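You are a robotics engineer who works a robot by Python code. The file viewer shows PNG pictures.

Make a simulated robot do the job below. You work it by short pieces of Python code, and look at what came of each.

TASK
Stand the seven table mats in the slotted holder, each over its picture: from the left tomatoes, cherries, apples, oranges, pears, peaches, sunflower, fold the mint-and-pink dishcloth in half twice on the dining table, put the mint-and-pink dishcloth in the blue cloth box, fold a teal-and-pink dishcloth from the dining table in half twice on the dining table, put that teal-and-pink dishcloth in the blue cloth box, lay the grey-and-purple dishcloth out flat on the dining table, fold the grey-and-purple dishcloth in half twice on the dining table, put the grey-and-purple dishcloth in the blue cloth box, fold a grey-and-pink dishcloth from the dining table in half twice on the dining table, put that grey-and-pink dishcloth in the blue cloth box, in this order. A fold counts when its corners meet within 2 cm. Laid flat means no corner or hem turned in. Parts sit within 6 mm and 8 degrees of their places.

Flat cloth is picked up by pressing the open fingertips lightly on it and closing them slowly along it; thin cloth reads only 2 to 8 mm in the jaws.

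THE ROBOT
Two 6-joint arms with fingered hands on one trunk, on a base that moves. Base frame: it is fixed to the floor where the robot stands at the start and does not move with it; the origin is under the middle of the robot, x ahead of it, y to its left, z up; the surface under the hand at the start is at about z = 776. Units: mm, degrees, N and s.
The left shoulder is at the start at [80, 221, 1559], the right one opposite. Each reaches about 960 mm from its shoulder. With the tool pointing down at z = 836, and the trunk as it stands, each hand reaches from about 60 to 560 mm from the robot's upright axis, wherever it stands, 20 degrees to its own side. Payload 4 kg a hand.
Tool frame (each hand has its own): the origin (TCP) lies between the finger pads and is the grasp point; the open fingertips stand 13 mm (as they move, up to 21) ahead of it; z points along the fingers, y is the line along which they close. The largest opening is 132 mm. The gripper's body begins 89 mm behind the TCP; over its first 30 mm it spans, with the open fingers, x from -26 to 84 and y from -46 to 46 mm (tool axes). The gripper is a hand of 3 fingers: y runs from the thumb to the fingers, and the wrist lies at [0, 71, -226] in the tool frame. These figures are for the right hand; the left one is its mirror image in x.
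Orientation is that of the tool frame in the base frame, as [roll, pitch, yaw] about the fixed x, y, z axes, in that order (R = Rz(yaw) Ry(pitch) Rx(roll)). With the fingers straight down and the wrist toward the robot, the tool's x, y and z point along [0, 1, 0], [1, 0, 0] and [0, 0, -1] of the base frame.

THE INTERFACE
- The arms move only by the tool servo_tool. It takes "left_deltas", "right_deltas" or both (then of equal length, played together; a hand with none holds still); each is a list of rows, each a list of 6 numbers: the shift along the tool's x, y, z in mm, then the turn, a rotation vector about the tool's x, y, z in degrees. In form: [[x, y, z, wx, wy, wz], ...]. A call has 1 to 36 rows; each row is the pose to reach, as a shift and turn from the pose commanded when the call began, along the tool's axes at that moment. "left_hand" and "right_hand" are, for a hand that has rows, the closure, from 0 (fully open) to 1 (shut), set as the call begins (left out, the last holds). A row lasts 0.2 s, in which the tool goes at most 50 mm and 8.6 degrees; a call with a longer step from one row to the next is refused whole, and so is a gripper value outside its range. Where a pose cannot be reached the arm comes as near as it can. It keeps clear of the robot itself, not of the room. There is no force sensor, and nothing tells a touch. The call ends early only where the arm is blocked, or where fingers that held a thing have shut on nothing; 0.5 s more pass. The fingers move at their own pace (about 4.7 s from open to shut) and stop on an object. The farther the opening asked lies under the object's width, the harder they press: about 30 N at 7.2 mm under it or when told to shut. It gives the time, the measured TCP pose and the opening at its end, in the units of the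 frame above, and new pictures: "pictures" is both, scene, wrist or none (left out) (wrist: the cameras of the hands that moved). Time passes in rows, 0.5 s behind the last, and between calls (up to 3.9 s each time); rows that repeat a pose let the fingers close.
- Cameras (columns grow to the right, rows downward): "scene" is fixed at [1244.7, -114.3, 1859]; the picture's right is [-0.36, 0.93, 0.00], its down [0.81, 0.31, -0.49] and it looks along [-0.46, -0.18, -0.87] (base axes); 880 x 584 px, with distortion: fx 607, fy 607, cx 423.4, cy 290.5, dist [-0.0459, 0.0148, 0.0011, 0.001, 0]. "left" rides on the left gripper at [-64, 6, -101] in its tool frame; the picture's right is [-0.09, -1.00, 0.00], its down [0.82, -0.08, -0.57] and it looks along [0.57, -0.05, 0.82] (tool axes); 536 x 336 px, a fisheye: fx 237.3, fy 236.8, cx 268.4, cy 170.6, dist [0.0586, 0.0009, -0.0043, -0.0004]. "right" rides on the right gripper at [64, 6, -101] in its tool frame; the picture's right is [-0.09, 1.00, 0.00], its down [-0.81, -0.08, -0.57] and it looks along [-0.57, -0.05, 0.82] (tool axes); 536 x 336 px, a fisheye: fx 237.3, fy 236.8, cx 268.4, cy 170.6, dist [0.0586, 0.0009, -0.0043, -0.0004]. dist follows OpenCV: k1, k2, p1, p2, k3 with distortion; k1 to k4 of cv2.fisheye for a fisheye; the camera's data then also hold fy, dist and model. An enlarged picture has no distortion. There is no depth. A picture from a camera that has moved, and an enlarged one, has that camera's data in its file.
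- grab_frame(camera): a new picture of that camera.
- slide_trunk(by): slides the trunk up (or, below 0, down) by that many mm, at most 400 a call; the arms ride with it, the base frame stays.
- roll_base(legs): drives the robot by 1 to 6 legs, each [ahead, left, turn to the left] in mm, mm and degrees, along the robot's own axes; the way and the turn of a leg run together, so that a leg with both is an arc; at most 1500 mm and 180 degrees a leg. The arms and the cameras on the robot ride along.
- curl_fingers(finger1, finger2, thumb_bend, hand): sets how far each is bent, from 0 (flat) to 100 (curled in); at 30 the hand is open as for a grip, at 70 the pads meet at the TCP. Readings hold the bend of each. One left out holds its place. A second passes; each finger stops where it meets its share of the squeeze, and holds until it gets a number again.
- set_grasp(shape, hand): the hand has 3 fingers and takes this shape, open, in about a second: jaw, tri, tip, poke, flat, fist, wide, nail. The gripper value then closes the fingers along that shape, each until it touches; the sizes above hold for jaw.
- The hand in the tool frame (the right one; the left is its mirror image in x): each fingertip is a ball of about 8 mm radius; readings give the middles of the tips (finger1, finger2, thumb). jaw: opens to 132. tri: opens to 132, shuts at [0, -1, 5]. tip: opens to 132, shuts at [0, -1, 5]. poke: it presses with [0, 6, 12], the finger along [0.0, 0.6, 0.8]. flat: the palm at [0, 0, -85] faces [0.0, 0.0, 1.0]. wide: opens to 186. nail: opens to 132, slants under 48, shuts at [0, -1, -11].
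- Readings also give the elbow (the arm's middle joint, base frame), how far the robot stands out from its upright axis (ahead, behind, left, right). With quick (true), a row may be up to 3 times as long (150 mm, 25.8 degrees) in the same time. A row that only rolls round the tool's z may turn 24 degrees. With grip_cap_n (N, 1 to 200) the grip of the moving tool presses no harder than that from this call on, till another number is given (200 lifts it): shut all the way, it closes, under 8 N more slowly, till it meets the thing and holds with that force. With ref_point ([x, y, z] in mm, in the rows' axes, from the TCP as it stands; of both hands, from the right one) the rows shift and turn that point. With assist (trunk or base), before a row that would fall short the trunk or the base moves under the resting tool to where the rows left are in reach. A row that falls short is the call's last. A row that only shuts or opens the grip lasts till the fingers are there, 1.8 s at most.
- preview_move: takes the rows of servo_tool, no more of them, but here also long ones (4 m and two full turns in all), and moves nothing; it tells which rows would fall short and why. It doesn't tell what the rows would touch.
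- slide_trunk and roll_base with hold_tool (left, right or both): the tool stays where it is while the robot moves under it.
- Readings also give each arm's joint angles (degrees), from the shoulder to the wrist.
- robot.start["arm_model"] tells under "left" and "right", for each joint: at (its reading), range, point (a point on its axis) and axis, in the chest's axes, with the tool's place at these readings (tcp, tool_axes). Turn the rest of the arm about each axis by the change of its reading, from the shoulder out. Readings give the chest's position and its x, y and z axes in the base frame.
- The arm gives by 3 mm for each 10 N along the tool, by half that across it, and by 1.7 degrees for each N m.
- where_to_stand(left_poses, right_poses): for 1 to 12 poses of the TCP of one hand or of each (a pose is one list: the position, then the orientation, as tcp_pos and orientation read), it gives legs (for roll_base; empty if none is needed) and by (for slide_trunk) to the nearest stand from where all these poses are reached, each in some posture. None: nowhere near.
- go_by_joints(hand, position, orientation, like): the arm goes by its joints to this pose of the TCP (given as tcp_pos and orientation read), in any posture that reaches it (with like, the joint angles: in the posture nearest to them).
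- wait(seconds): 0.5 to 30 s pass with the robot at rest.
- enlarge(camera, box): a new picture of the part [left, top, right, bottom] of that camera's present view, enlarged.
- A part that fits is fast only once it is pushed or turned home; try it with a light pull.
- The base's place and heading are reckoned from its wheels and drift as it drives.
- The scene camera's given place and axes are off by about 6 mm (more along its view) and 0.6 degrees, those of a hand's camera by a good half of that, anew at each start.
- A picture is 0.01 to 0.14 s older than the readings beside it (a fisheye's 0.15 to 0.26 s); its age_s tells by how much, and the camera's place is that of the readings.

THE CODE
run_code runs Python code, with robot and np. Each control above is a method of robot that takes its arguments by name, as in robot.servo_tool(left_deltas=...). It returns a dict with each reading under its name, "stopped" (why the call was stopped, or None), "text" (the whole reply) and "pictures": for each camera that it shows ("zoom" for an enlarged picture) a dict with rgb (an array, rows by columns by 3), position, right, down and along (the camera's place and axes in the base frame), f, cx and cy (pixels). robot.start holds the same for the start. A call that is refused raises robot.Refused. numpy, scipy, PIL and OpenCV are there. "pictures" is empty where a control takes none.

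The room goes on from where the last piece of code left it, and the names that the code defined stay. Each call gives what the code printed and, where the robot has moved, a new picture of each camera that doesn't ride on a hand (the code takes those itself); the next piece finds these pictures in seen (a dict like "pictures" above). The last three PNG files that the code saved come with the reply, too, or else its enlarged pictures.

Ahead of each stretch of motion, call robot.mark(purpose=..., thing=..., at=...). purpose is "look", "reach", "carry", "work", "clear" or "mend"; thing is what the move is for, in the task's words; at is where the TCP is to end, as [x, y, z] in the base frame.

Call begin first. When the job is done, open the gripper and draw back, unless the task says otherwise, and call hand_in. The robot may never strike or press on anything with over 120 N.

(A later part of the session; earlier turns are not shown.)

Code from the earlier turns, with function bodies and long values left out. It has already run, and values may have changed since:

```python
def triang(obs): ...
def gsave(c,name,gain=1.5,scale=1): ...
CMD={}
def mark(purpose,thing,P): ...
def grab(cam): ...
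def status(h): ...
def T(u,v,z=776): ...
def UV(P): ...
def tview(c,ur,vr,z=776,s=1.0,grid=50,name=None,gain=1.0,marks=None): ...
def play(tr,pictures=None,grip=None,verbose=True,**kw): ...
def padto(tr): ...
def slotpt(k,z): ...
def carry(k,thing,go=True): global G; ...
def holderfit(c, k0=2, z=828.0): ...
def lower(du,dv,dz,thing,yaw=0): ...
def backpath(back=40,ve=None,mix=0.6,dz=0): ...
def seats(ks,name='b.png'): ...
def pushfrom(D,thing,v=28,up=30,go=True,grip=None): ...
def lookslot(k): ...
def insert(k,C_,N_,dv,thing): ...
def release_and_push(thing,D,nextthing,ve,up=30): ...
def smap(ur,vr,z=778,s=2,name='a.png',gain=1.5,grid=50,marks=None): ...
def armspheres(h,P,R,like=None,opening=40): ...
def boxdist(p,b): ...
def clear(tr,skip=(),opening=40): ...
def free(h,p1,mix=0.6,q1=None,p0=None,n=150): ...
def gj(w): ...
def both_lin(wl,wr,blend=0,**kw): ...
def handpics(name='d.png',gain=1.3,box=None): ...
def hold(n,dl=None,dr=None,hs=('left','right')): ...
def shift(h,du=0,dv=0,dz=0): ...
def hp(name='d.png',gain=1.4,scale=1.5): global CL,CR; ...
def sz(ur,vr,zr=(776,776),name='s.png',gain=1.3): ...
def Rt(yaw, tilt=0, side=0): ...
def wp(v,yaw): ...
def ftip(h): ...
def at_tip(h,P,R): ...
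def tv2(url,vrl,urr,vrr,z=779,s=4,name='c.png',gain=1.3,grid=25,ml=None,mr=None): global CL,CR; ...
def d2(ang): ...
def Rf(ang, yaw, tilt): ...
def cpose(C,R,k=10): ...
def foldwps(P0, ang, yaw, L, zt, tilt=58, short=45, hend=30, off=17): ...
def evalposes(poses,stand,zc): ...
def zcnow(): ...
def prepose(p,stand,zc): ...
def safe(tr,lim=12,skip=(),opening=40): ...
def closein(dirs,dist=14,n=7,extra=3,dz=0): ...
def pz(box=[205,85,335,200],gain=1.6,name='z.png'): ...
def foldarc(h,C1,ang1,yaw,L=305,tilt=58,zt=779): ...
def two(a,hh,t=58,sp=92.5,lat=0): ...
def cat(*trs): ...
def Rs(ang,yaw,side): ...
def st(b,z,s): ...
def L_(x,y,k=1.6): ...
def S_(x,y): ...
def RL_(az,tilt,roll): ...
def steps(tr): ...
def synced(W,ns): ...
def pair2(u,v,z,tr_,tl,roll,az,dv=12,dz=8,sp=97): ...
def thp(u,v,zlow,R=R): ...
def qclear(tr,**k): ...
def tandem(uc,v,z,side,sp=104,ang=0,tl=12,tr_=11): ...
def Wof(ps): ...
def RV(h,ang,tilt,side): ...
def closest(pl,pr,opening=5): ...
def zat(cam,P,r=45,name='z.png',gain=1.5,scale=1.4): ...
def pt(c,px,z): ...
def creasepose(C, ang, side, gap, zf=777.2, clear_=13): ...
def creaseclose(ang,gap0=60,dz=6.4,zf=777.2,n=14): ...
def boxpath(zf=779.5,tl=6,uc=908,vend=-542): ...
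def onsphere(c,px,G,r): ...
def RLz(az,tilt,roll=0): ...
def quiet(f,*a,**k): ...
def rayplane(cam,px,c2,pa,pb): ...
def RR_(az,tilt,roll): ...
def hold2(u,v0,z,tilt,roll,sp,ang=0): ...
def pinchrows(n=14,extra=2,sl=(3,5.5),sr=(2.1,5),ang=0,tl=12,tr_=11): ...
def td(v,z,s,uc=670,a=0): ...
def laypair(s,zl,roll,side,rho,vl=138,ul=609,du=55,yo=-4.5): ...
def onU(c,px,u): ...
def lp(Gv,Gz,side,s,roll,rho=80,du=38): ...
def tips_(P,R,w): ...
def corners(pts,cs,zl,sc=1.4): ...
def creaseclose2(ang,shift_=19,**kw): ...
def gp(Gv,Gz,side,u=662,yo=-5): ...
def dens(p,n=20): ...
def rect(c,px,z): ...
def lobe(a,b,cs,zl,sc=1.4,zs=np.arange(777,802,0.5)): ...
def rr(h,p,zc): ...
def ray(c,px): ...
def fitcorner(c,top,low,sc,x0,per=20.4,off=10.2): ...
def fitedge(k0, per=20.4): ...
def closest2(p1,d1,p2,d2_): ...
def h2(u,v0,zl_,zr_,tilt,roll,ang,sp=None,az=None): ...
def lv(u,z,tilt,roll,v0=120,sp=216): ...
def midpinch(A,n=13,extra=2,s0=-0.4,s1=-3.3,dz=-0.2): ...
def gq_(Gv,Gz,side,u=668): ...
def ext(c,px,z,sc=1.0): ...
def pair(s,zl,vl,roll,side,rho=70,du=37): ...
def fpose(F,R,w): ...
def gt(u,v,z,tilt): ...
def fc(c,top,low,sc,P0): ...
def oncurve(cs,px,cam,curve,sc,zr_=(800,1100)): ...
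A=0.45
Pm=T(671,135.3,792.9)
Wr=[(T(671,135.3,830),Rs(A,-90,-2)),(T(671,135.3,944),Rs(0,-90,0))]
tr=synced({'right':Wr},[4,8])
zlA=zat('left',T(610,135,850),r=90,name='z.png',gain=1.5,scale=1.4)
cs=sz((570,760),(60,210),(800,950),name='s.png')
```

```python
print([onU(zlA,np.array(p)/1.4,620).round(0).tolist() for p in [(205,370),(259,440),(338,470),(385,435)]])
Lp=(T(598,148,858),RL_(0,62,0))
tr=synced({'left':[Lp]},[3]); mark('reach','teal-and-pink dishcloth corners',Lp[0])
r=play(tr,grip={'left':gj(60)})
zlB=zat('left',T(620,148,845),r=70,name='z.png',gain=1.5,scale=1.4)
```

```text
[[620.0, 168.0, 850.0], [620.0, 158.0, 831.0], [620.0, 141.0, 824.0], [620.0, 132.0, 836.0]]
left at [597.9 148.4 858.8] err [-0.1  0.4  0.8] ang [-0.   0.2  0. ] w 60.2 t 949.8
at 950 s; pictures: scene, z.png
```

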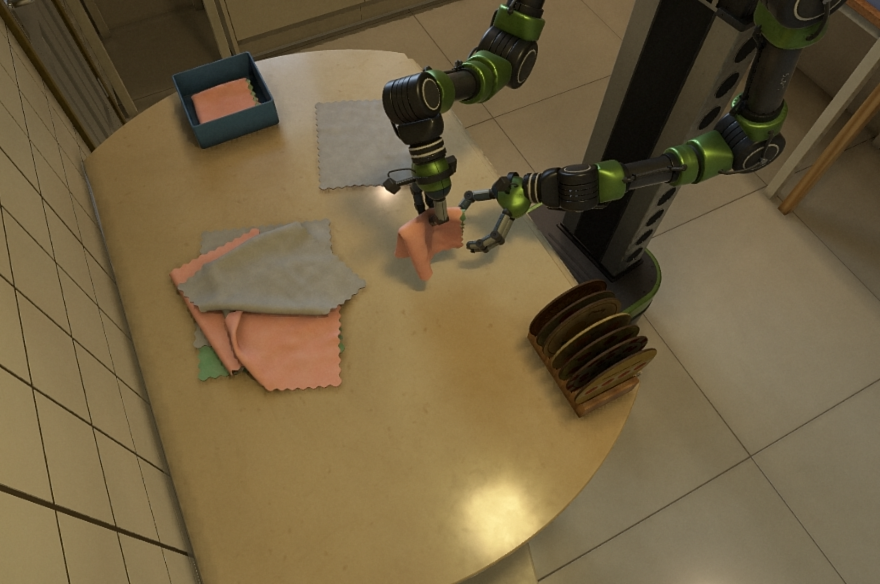

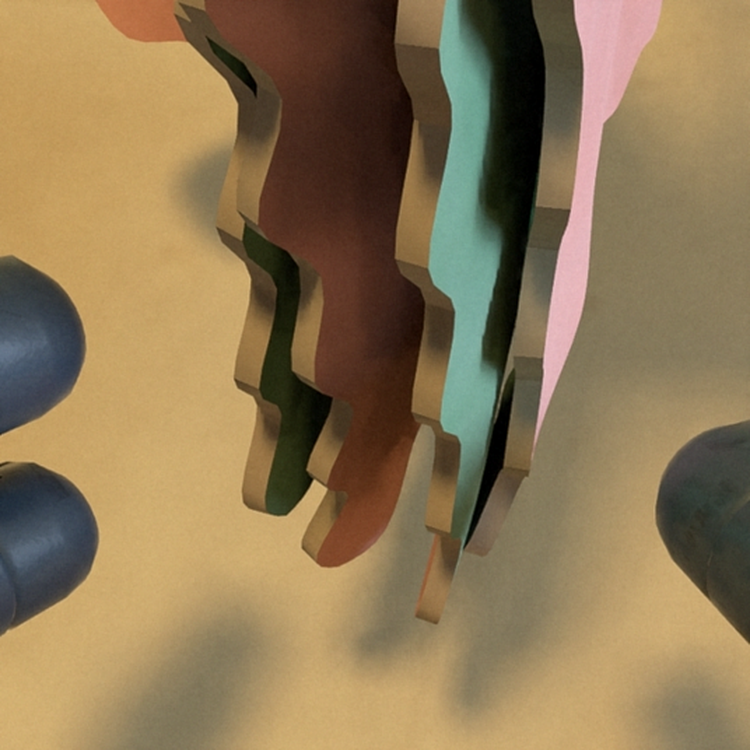

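```python
A2=[(207,369),(259,441),(338,470),(385,437)]; B2=[(248,385),(318,474),(439,529),(517,470)]
A3=[(194,262),(247,360),(324,383),(387,349)]; B3=[(230,231),(304,379),(426,419),(528,358)]
for A_,B_ in ((A2,B2),(A3,B3)):
    for a,b in zip(A_,B_):
        P,res=triang([(zlA,np.array(a)/1.4),(zlB,np.array(b)/1.4)]); print(UV(P).round(1),np.round(res,1))
    print()
```

```text
[606.4 163.2 864.1] [1.2 1.2]
[608.6 155.6 844.7] [0.8 0.8]
[602.7 140.8 845.1] [0.1 0.1]
[610.2 132.3 847. ] [0.2 0.2]

[610.6 164.4 881.3] [0.9 0.9]
[605.8 156.9 867.3] [0.5 0.5]
[603.4 144.4 866. ] [0. 0.]
[610.6 134.5 867.7] [0.1 0.1]
at 950 s; pictures: none, as the robot has not moved
```

```python
def pair(s,zl,vl,roll,side,rho=79,du=35):
    return laypair(s,zl,roll,side,rho,vl=vl,ul=632,du=du,yo=-3.7)
L0=(T(632,149,861),RL_(0,62,0))
print(UV(pair(7,861,149,0,0)[1][0]),UV(CMD['right'][0]))
r=play(synced({'left':[L0]},[3]))
ps=[pair(22,866,160,6,-3),pair(34,872,166,14,-6),pair(37,872,166,18,-7)]
tr=synced(Wof(ps),[4,3,5]); print(safe(tr,opening=50))
r=play(tr,grip={'left':1},grip_cap_n=12); status('left')
zl=zat('left',ps[-1][0][0],r=90,name='z.png',gain=1.5,scale=1.4)
cs=sz((580,760),(90,210),(800,950),name='s.png')
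```

```text
[671.  135.7 942.4] [671.  135.3 944. ]
left at [631.8 148.9 861.1] err [-0.2 -0.1  0.1] ang [-0.   0.2  0. ] w 60.5 t 950.8
clear: {'col left': 51, 'arms': 53}
True
left at [631.4 165.6 871.9] err [-0.6 -0.4 -0.1] ang [ 0.2 -0.   0.1] w 0.0 t 954.3
right at [671.4 115.6 938.6] err [0.4 0.2 0.1] ang [0.2 0.1 0.1] w 0.0 t 954.3
left tips [[-11.5, 8.6, 7.3], [12.5, 0.0, 4.2], [0.4, -5.9, 4.5]] low z [872.5 851.4 858.8] bend [69.0, 73.0, 70.0]
at 954 s; pictures: scene, z.png, s.png
```

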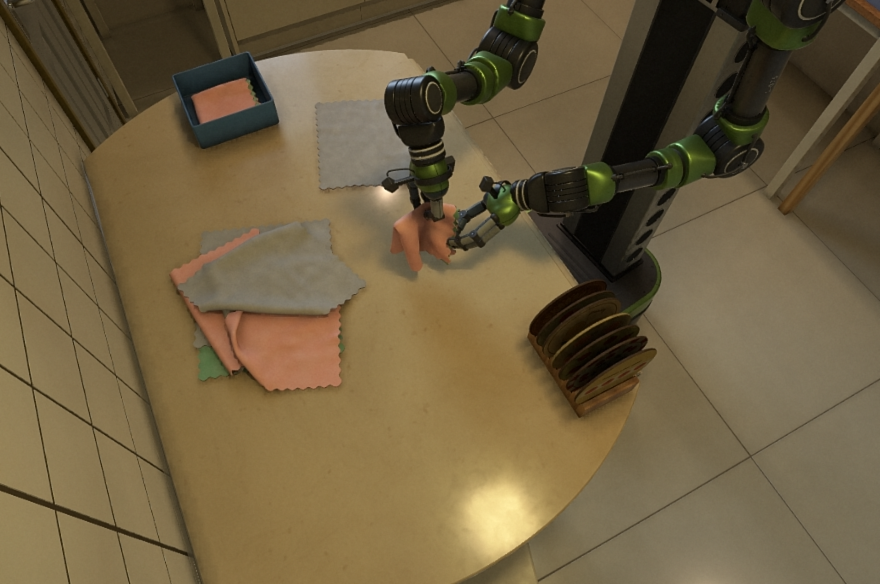

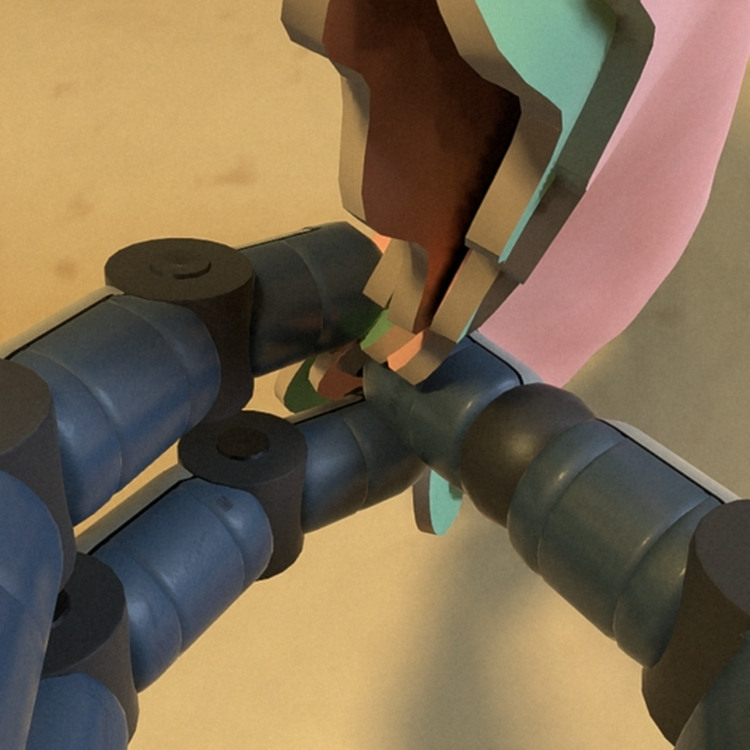

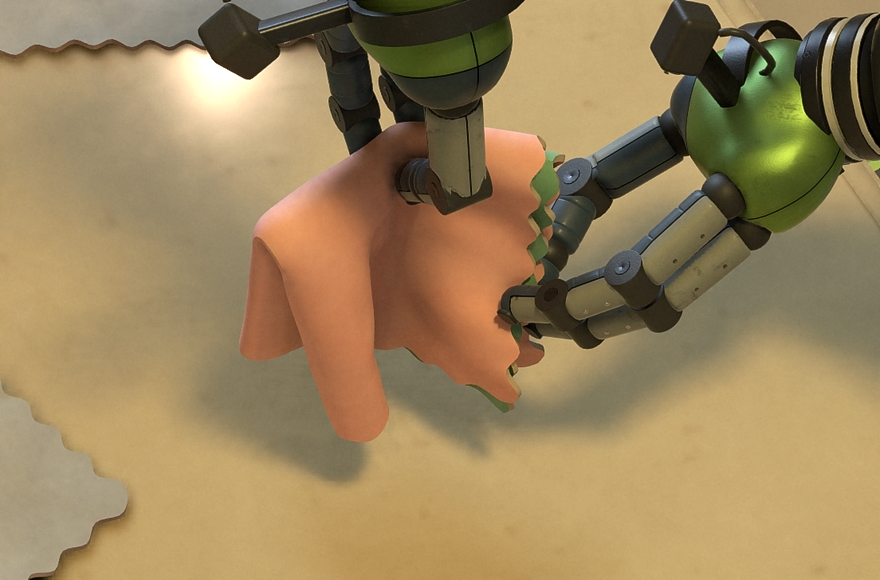

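```python
Wl=[(T(626,160,868),RL_(0,62,12)),(T(606,150,862),RL_(0,62,2)),(T(598,148,858),RL_(0,62,0))]
Wr=[(T(671,122,941),Rs(0,-90,-4)),(T(671,132,944),Rs(0,-90,-1)),(T(671,135.3,944),Rs(0,-90,0))]
tr=synced({'left':Wl,'right':Wr},[4,3,3]); print(safe(tr,opening=60))
mark('mend','teal-and-pink dishcloth corners',Wl[-1][0])
r=play(tr,grip={'left':gj(62)})
```

```text
clear: {'col left': 51, 'arms': 52}
True
left at [597.5 147.6 858.2] err [-0.5 -0.4  0.2] ang [-0.1 -0.   0.3] w 61.9 t 956.9
right at [670.5 135.2 944.1] err [-0.5 -0.1  0.1] ang [ 0.   0.1 -0. ] w 0.0 t 956.9
at 957 s; pictures: scene
```

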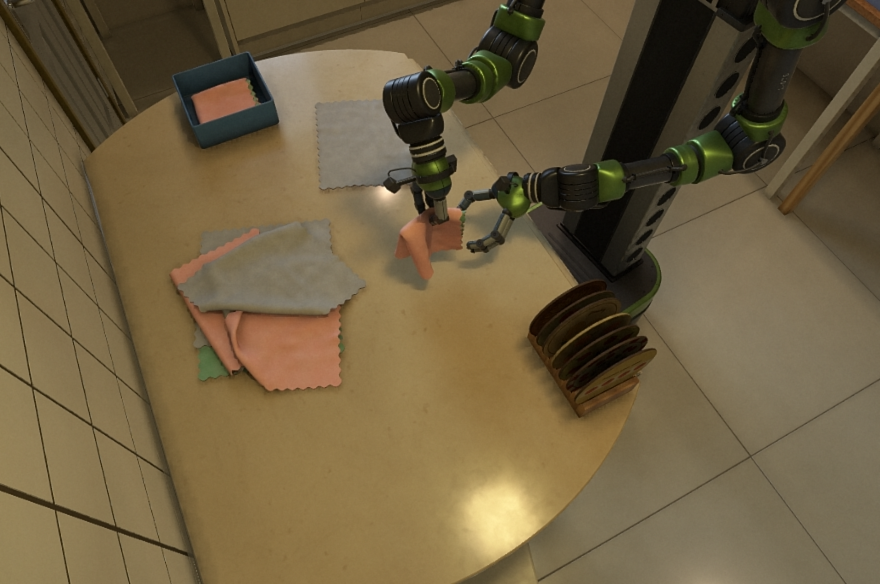

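```python
zlB=zat('left',T(620,148,845),r=70,name='z.png',gain=1.5,scale=1.4)
c=grab('left'); gsave(c,'d.png',1.5,2)
cs=sz((570,760),(60,210),(800,950),name='s.png')
```

```text
at 958 s; pictures: z.png, d.png, s.png
```

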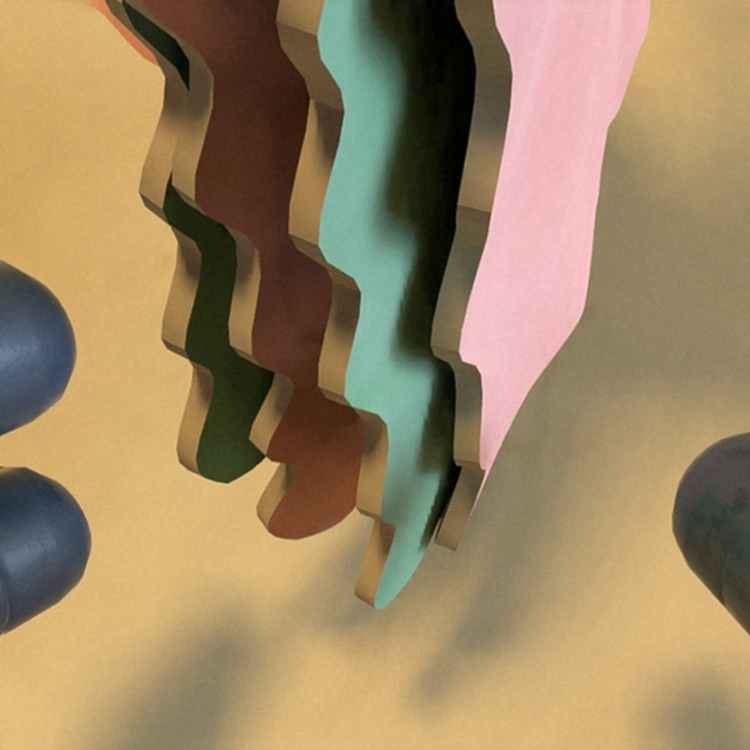

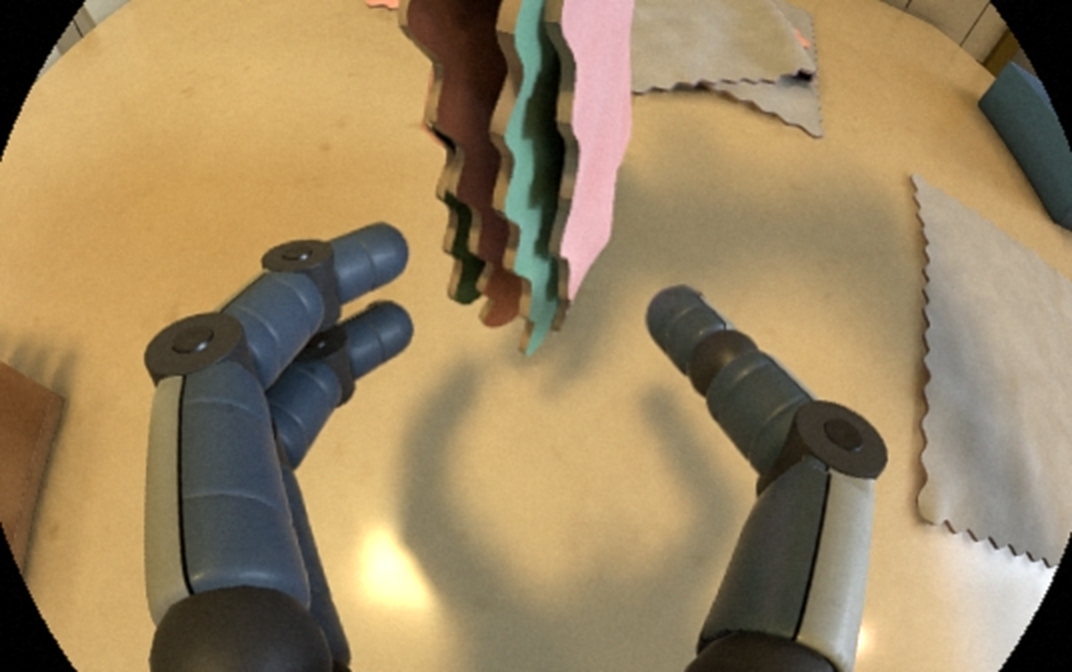

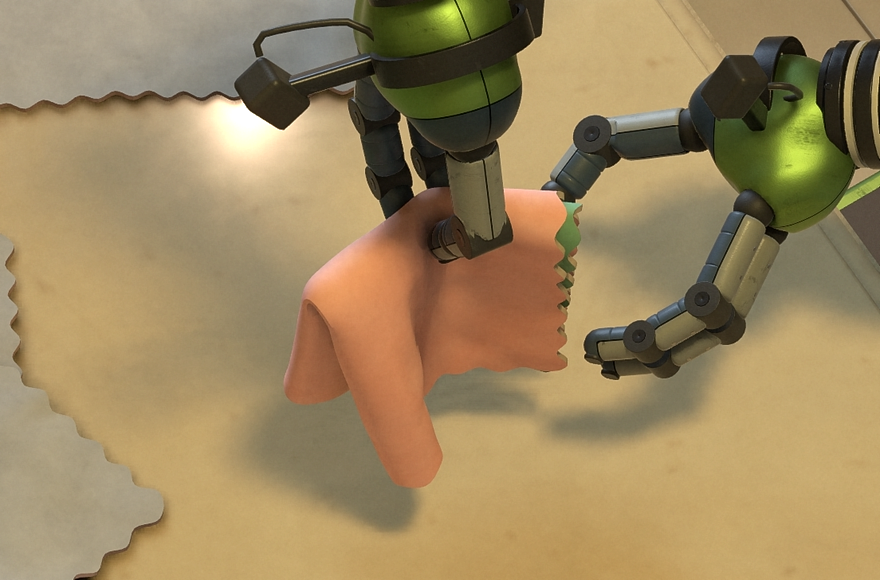

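```python
cs=sz((595,630),(135,180),(825,900),name='s.png',gain=1.5)
zlB=zat('left',T(620,148,845),r=70,name='z.png',gain=1.5,scale=1.4)
```

```text
at 958 s; pictures: s.png, z.png
```

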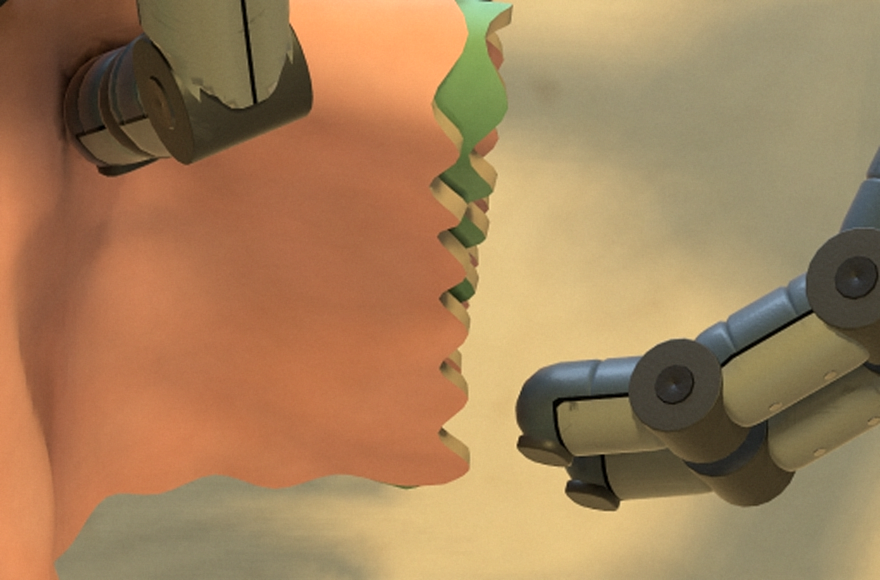

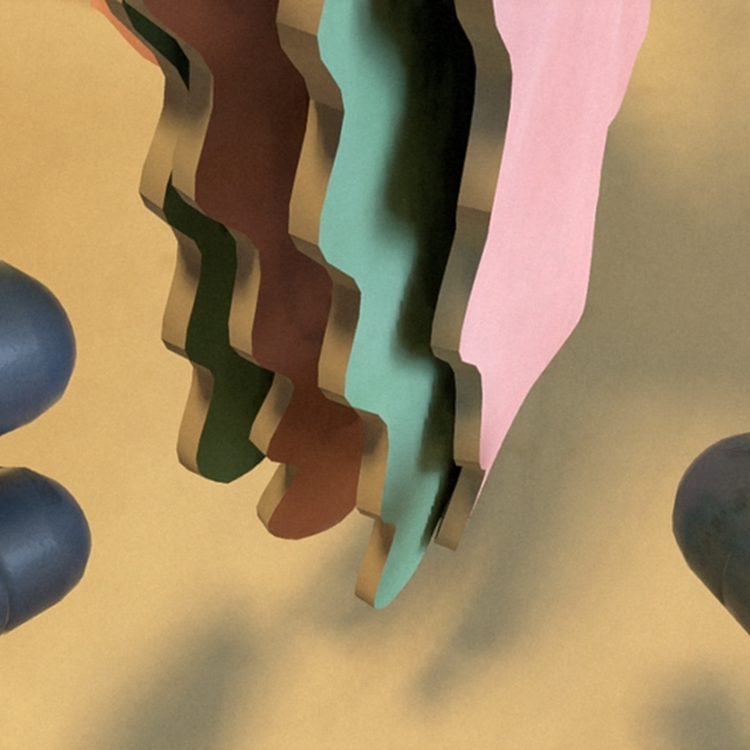

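```python
for nm,a,b in [('L1 lobe',(468,468),(180,458)),('L1 2',(467,398),(163,340)),('L1 3',(468,335),(140,193)),('L2 2?',(461,365),(250,440)),('L2 3?',(474,292),(230,345)),('L2 4?',(486,235),(171,183))]:
    P,res=triang([(cs,np.array(a,float)),(zlB,np.array(b)/1.4)]); print(nm,UV(P).round(1),np.round(res,1))
def mono(c,pts,sc,per=20.4):
    # depth of evenly spaced crests, assuming they hang near vertical
    out=[]
    for u in np.arange(595,630,0.5):
        Q=np.array([onU(c,np.array(p)/sc,u) for p in pts]); d=np.linalg.norm(np.diff(Q,axis=0),axis=1).mean(); out.append((abs(d-per),u,Q[0].round(1)))
    return min(out,key=lambda t:t[0])[2]
for nm,pts in [('L1',[(174,345),(152,200)]),('L2',[(260,448),(241,352),(183,195)]),('L3',[(370,512),(333,393),(304,240),(296,32)]),('L4',[(467,464),(447,351),(473,208)])]: print(nm,mono(zlB,pts,1.4))
```

```text
L1 lobe [614.5 173.  835.3] [1.5 1.5]
L1 2 [616. 173. 857.] [1.3 1.3]
L1 3 [617.5 173.5 877. ] [1.5 1.5]
L2 2? [610.2 162.6 848.6] [0.5 0.5]
L2 3? [608.6 163.1 868.6] [0.3 0.3]
L2 4? [609.2 166.5 888.9] [0.7 0.7]
L1 [612.5 169.8 862.3]
L2 [613.5 161.6 842.4]
L3 [602.  148.3 849.4]
L4 [611.  137.3 846.5]
at 958 s; pictures: none, as the robot has not moved
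```

```python
L0=(T(634,147,857),RL_(0,62,0))
mark('reach','teal-and-pink dishcloth corners',L0[0])
r=play(synced({'left':[L0]},[3]))
tr={'left':[(T(634,147-6*min(1,(i+1)/6),857),RL_(0,62,0)) for i in range(11)]}
r=play(tr,grip={'left':1},grip_cap_n=12); status('left')
zl=zat('left',L0[0],r=90,name='z.png',gain=1.5,scale=1.4)
cs=sz((580,760),(90,210),(800,950),name='s.png')
```

```text
left at [634.1 146.7 857.2] err [ 0.1 -0.3  0.2] ang [-0.1 -0.   0.3] w 61.9 t 959.0
left at [633.7 141.2 857.5] err [-0.3  0.2  0.5] ang [-0.1 -0.   0.3] w 0.0 t 964.1
left tips [[-12.5, 6.6, 6.0], [12.2, 5.6, 7.0], [0.0, -12.8, 5.7]] low z [857.8 835.5 845.8] bend [70.0, 70.0, 70.0]
at 964 s; pictures: scene, z.png, s.png
```

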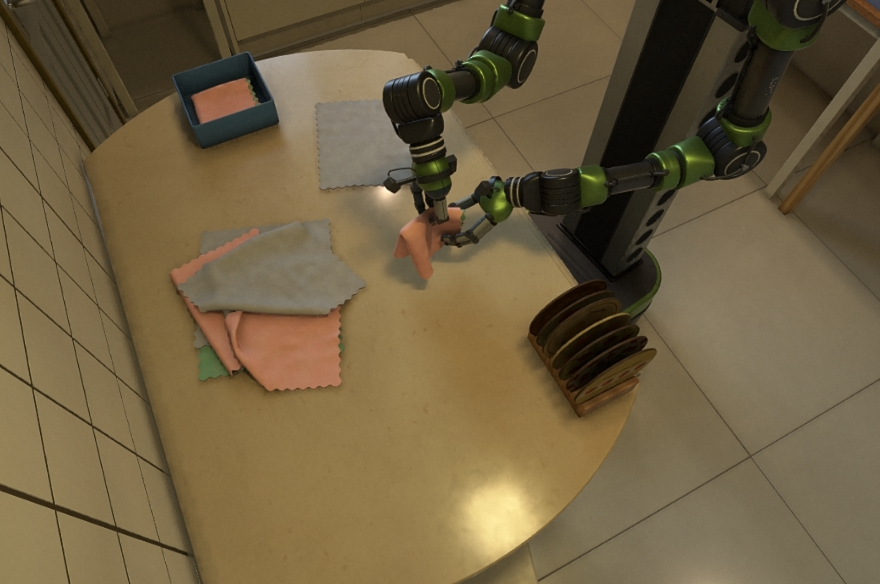

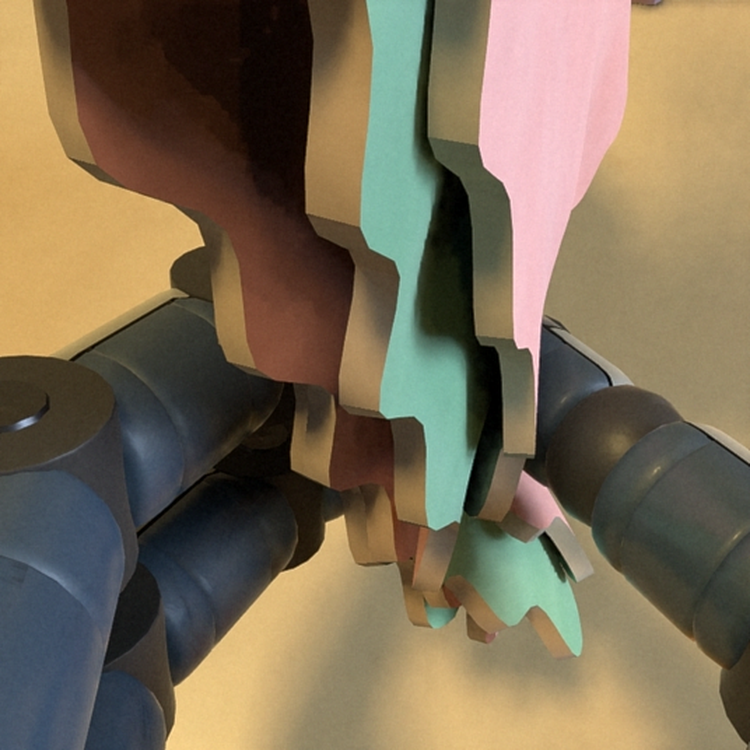

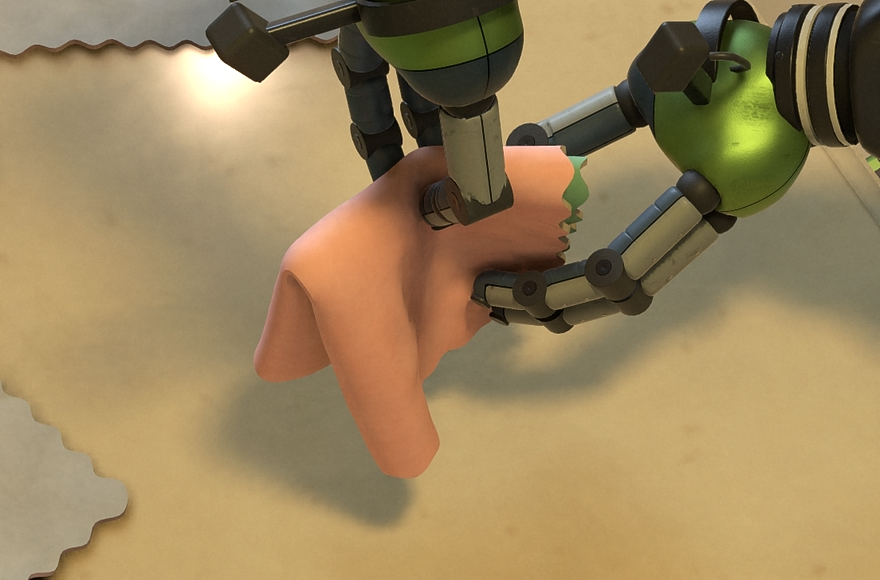

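```python
def pair(s,zl,vl,roll,side,rho,ul,du=33):
    return laypair(s,zl,roll,side,rho,vl=vl,ul=ul,du=du,yo=-3.7)
ps=[pair(25,878,163,18,3,82,644),pair(55,885,182,45,8,77,652),pair(78,868,176,60,10,74,648),pair(88,838,152,65,10,72,637),pair(96,813,130,66,10,71,628)]
for p in ps: print(UV(p[0][0]).round(0),UV(p[1][0]).round(0),closest(p[0],p[1],5))
tr=synced(Wof(ps),[3,4,3,3,3]); ok=safe(tr,opening=10,lim=6); print(ok)
```

```text
[644. 163. 878.] [681. 124. 955.] (65, 9, 13, 146, 144)
[652. 182. 885.] [689. 115. 932.] (55, 16, 17, 138, 142)
[648. 176. 868.] [685.  99. 886.] (46, 16, 13, 135, 135)
[637. 152. 838.] [674.  76. 843.] (38, 16, 13, 133, 129)
[628. 130. 813.] [665.  55. 808.] (33, 16, 13, 134, 123)
clear: {'col left': 54, 'table left': 10, 'table right': 45, 'arms': 33}
True
at 964 s; pictures: none, as the robot has not moved
```

```python
mark('work','teal-and-pink dishcloth',ps[-1][0][0])
r=play(tr); status('left'); status('right')
cs=sz((570,770),(0,200),(776,830),name='s.png'); hp()
```

```text
left at [628.2 129.4 813.3] err [ 0.2 -0.6  0.3] ang [ 0.  -0.1 -0.1] w 0.0 t 967.7
right at [664.7  54.2 808.5] err [-0.3 -0.7  0.6] ang [-0.  -0.1  0. ] w 0.0 t 967.7
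left tips [[-11.9, 5.8, 5.5], [12.0, 5.5, 7.0], [-0.6, -11.0, 5.1]] low z [811.7 802.1 793.3] bend [70.0, 71.0, 70.0]
right tips [[11.5, 6.4, 6.0], [-12.3, 5.4, 6.1], [0.1, -12.8, 4.2]] low z [793.5 793.6 797.6] bend [71.0, 71.0, 68.0]
at 968 s; pictures: scene, s.png, d.png
```

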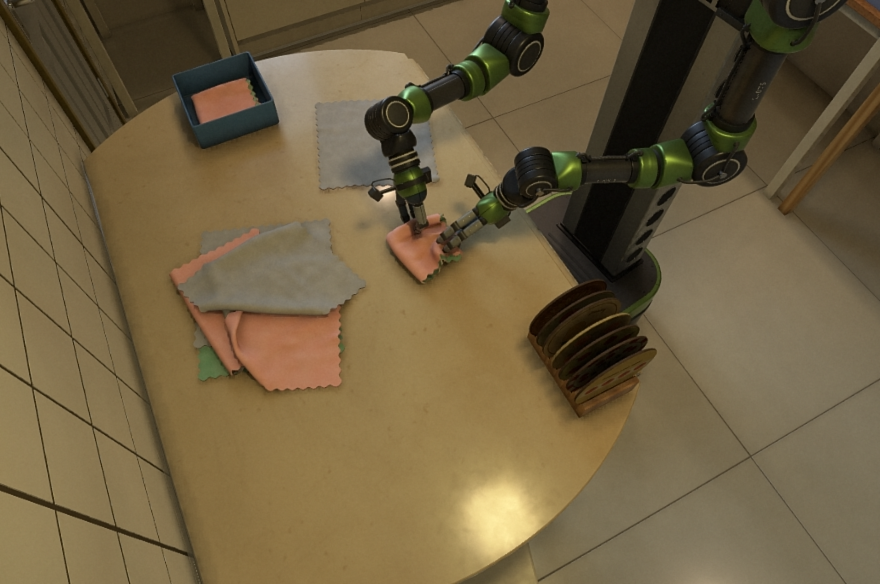

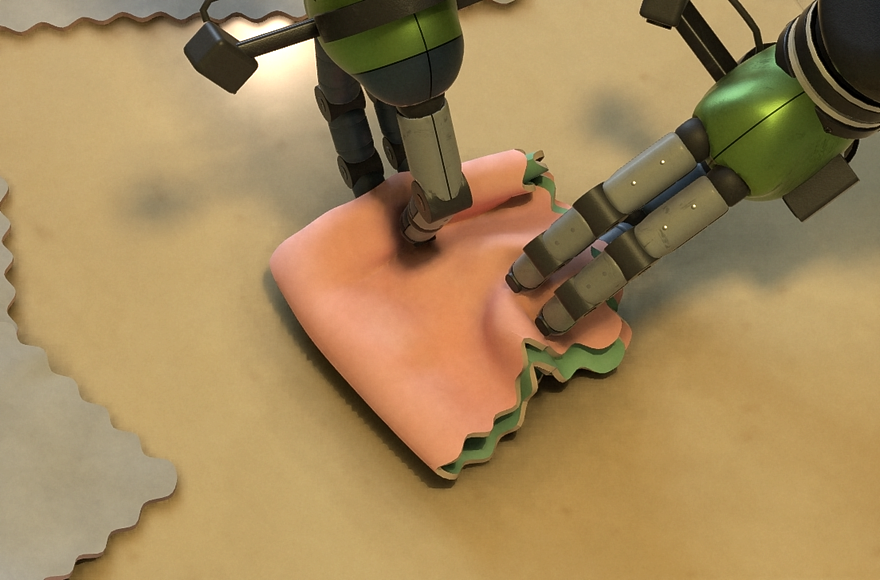

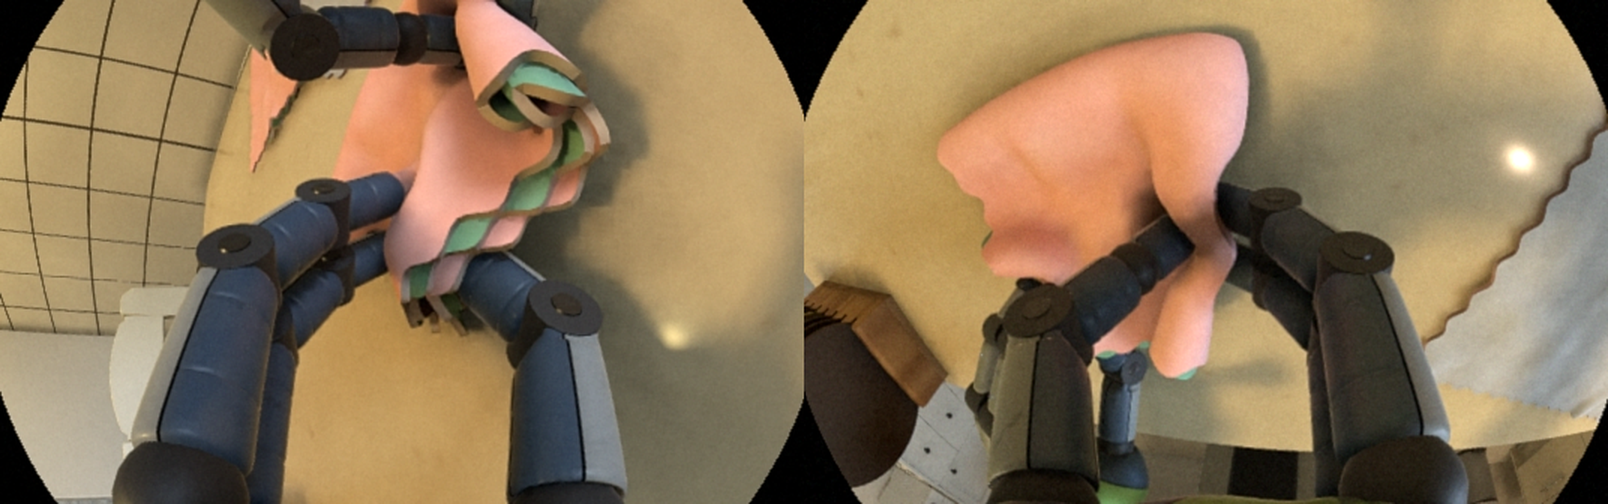

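```python
def gq(v,z,side,u=665): return gp(v,z,side,u=u,yo=-3.7)
tr=synced({'right':[gq(50,802,24)]},[3]); print(safe(tr,opening=10,lim=2))
r=play(tr)
Wr=[gq(54,812,22),gq(54,822,16),gq(46,856,8)]
tr=synced({'right':Wr},[4,2,3]); ok=safe(tr,opening=40,lim=2); print(ok)
mark('clear','teal-and-pink dishcloth',Wr[-1][0])
if ok: r=play(tr,grip={'right':gj(34)})
cs=sz((570,770),(0,200),(776,830),name='s.png'); hp()
```

```text
clear: {'table left': 10, 'table right': 30, 'arms': 37}
True
right at [664.5  44.2 805.5] err [-0.5 -0.4  0.4] ang [-0.2 -0.1 -0.1] w 0.0 t 968.8
clear: {'table left': 6, 'table right': 28, 'arms': 39}
True
right at [664.4  40.8 861. ] err [-0.6 -0.9  0.6] ang [-0.1  0.2 -0.1] w 34.8 t 971.8
at 972 s; pictures: scene, s.png, d.png
```

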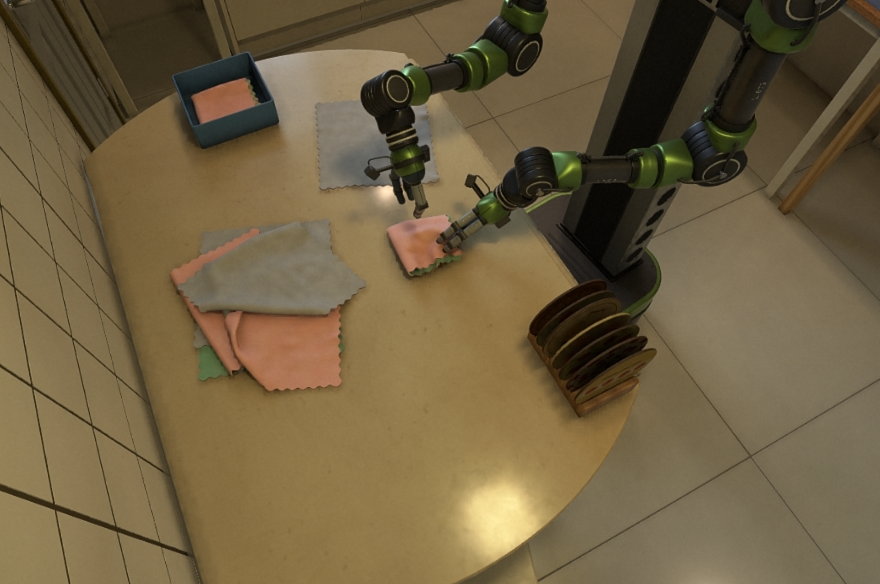

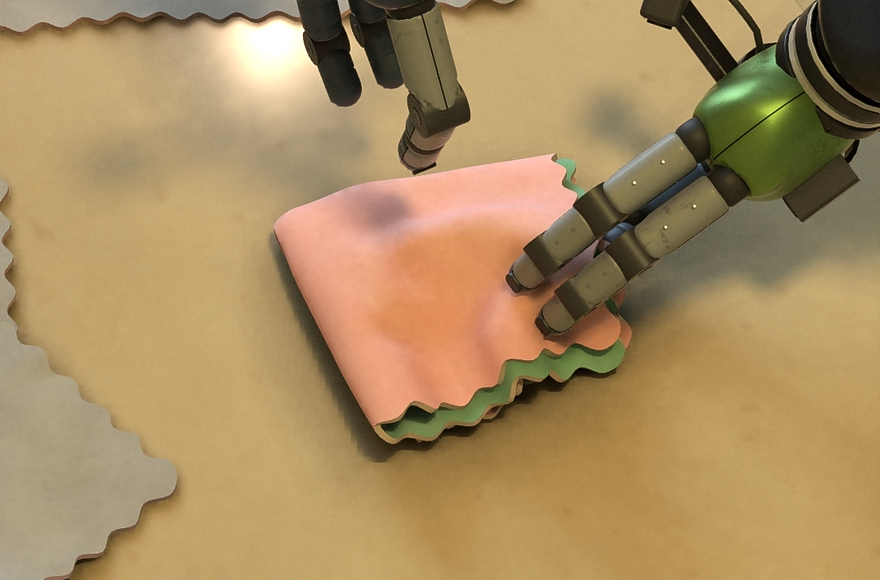

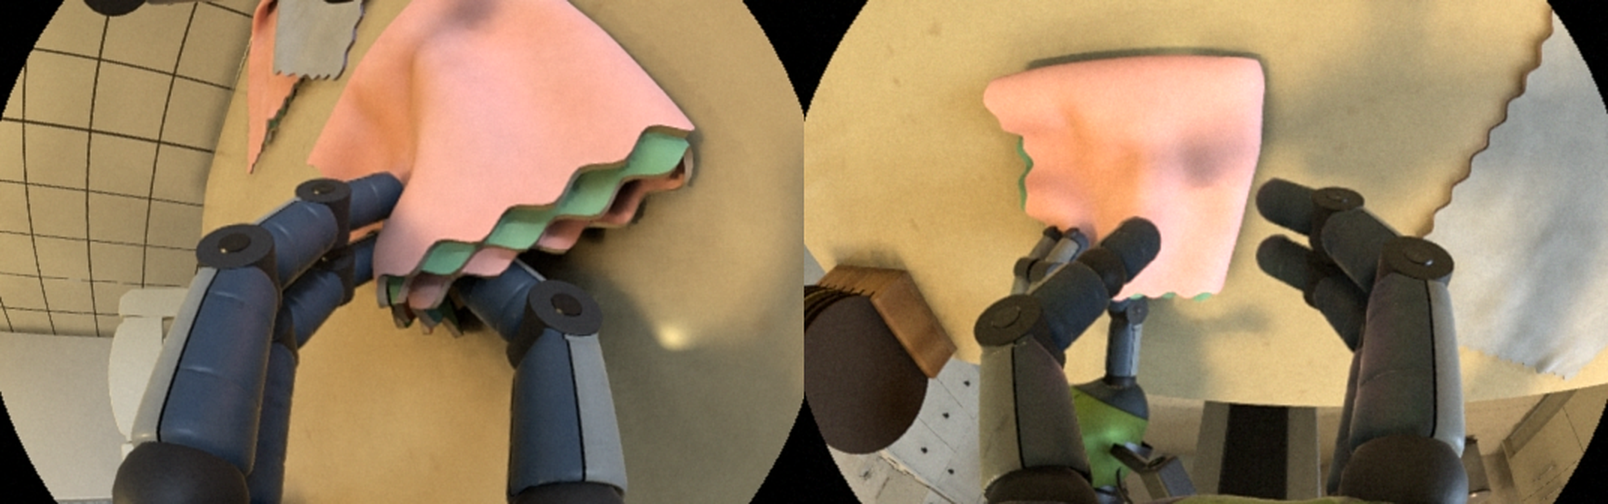

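```python
R=RL_(0,62,66)
Wl=[(T(627,130,814),R),(T(625,131,816),R),(T(580,135,817),R),(T(552,165,834),RL_(0,66,66))]
tr=synced({'left':Wl},[2,2,5,3]); ok=safe(tr,opening=24,lim=2); print(ok)
mark('clear','teal-and-pink dishcloth',Wl[-1][0])
if ok: r=play(tr,grip={'left':gj(24)})
```

```text
clear: {'table left': 10, 'arms': 54}
True
left at [552.3 164.2 834.7] err [ 0.3 -0.8  0.7] ang [ 0.2 -0.3 -0.1] w 25.2 t 975.3
at 975 s; pictures: scene
```

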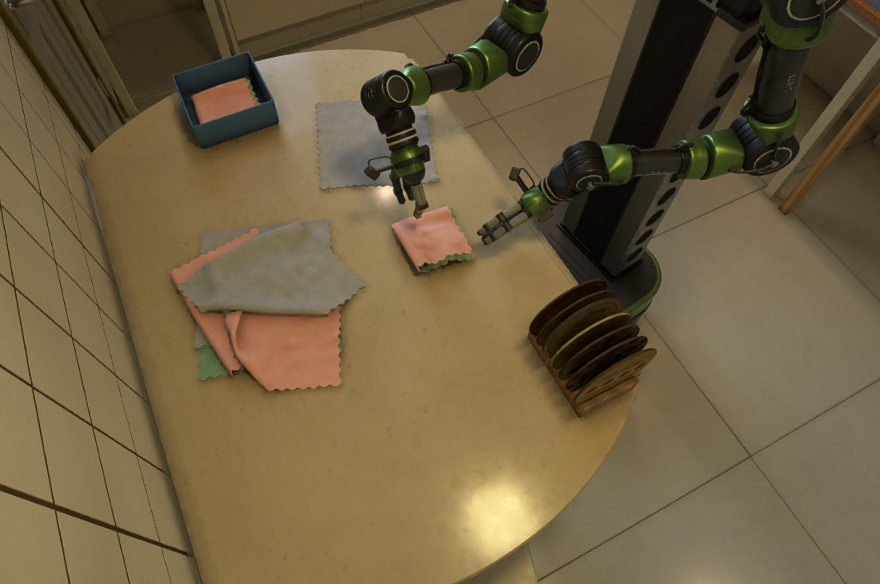

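```python
cs=sz((570,640),(125,195),(776,800),name='s.png')
zl=zat('left',T(595,160,783),r=45,name='z.png',gain=1.6,scale=1.4)
c2=sz((560,780),(0,200),(776,800),name='s2.png')
```

```text
at 975 s; pictures: s.png, z.png, s2.png
```

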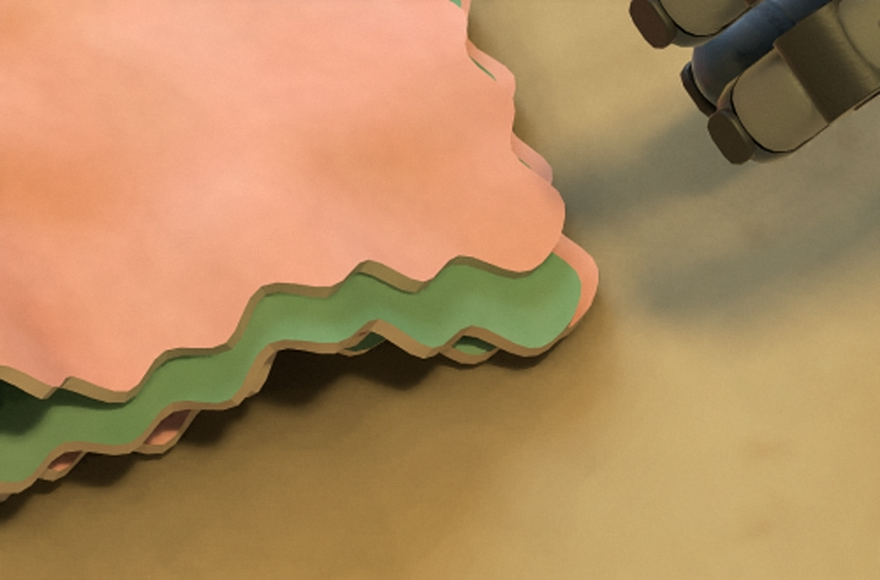

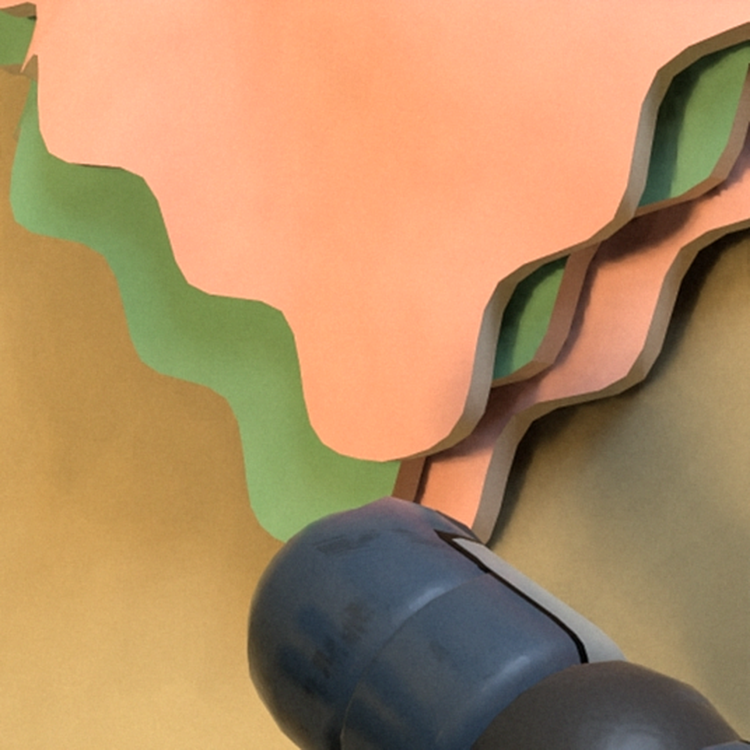

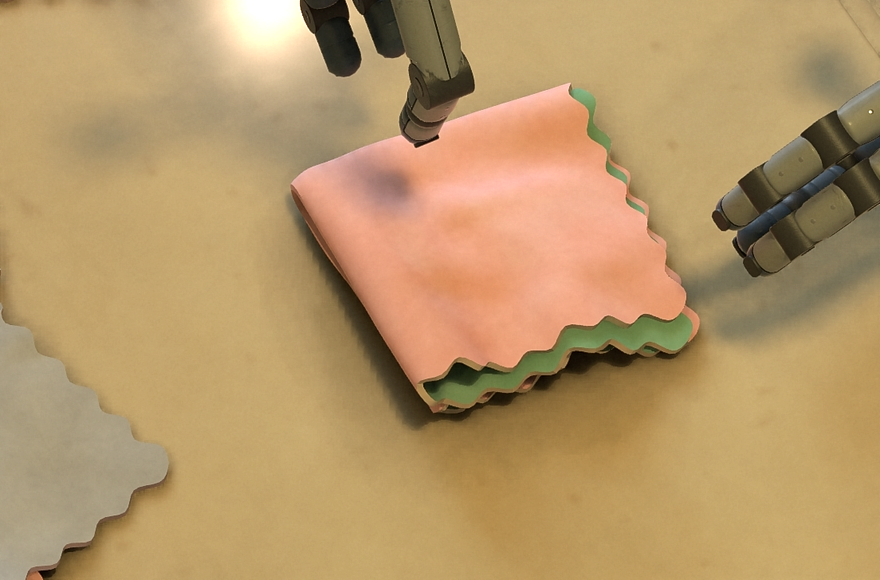

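```python
print('L1',ext(cs,[(452,258),(490,266),(530,272),(555,250),(565,215),(558,192),(520,160)],788))
print('L2',ext(cs,[(470,328),(505,342),(535,348),(568,328),(580,295),(575,270),(556,252)],785))
print('L3',ext(cs,[(540,356),(575,330),(595,295),(598,268),(585,248),(562,234)],781.5))
print('L4',ext(cs,[(445,348),(465,355),(482,355),(497,345)],778.8), rect(cs,np.array([(474,355),(365,350)]),778.8).round(1))
print('L2 crests',rect(cs,np.array([(535,348),(425,347),(330,341)]),785).round(1))
print('L1',lobe([(490,266),(530,272),(555,250),(565,215),(558,192)],[(298,360),(312,430),(345,455),(390,460),(440,445),(468,405),(480,330)],cs,zl))
tview(c2,(560,750),(10,190),z=785,s=4,grid=20,name='t.png',gain=1.3);
```

```text
L1 umin 576.9 (at v 151.0) vmax 163.4
L2 umin 580.9 (at v 164.8) vmax 175.8
L3 umin 575.8 (at v 164.3) vmax 175.7
L4 umin 598.0 (at v 169.0) vmax 169.7 [[602.5 169.1]
 [618.9 159.9]]
L2 crests [[594.8 175.8]
 [611.5 167.3]
 [625.5 159. ]]
L1 (array([577.3, 164. , 789. ]), array([578.3, 163. , 789. ]), np.float64(1.2865468669719435))
at 975 s; pictures: t.png
```

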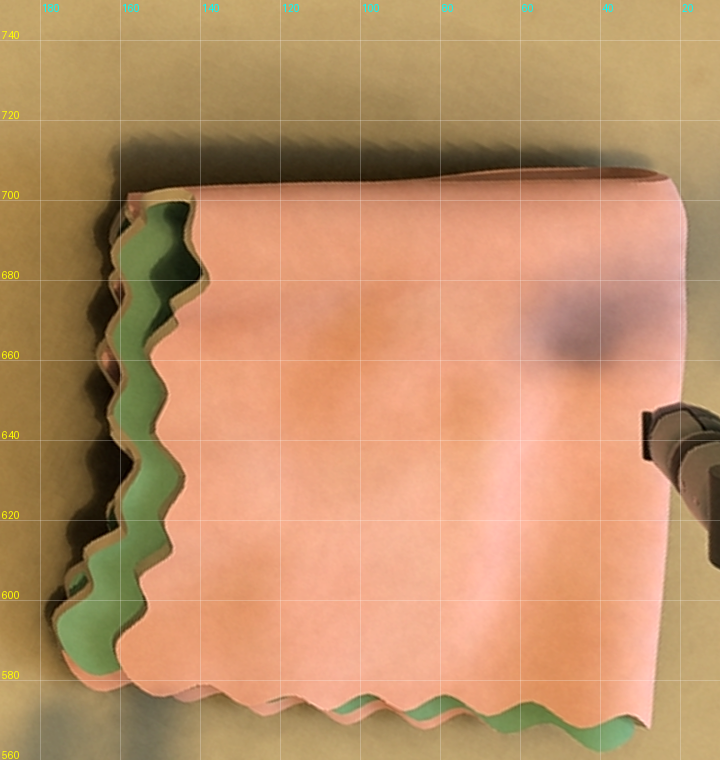

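```python
cs=sz((580,700),(10,70),(776,800),name='s.png')
tview(cs,(560,720),(0,90),z=790,s=5,grid=10,name='t.png',gain=1.3)
zr=zat('right',T(637,25,788),r=70,name='z.png',gain=1.3,scale=1.4)
c=grab('left'); gsave(c,'d.png',1.4,2)
```

```text
at 975 s; pictures: t.png, z.png, d.png
```

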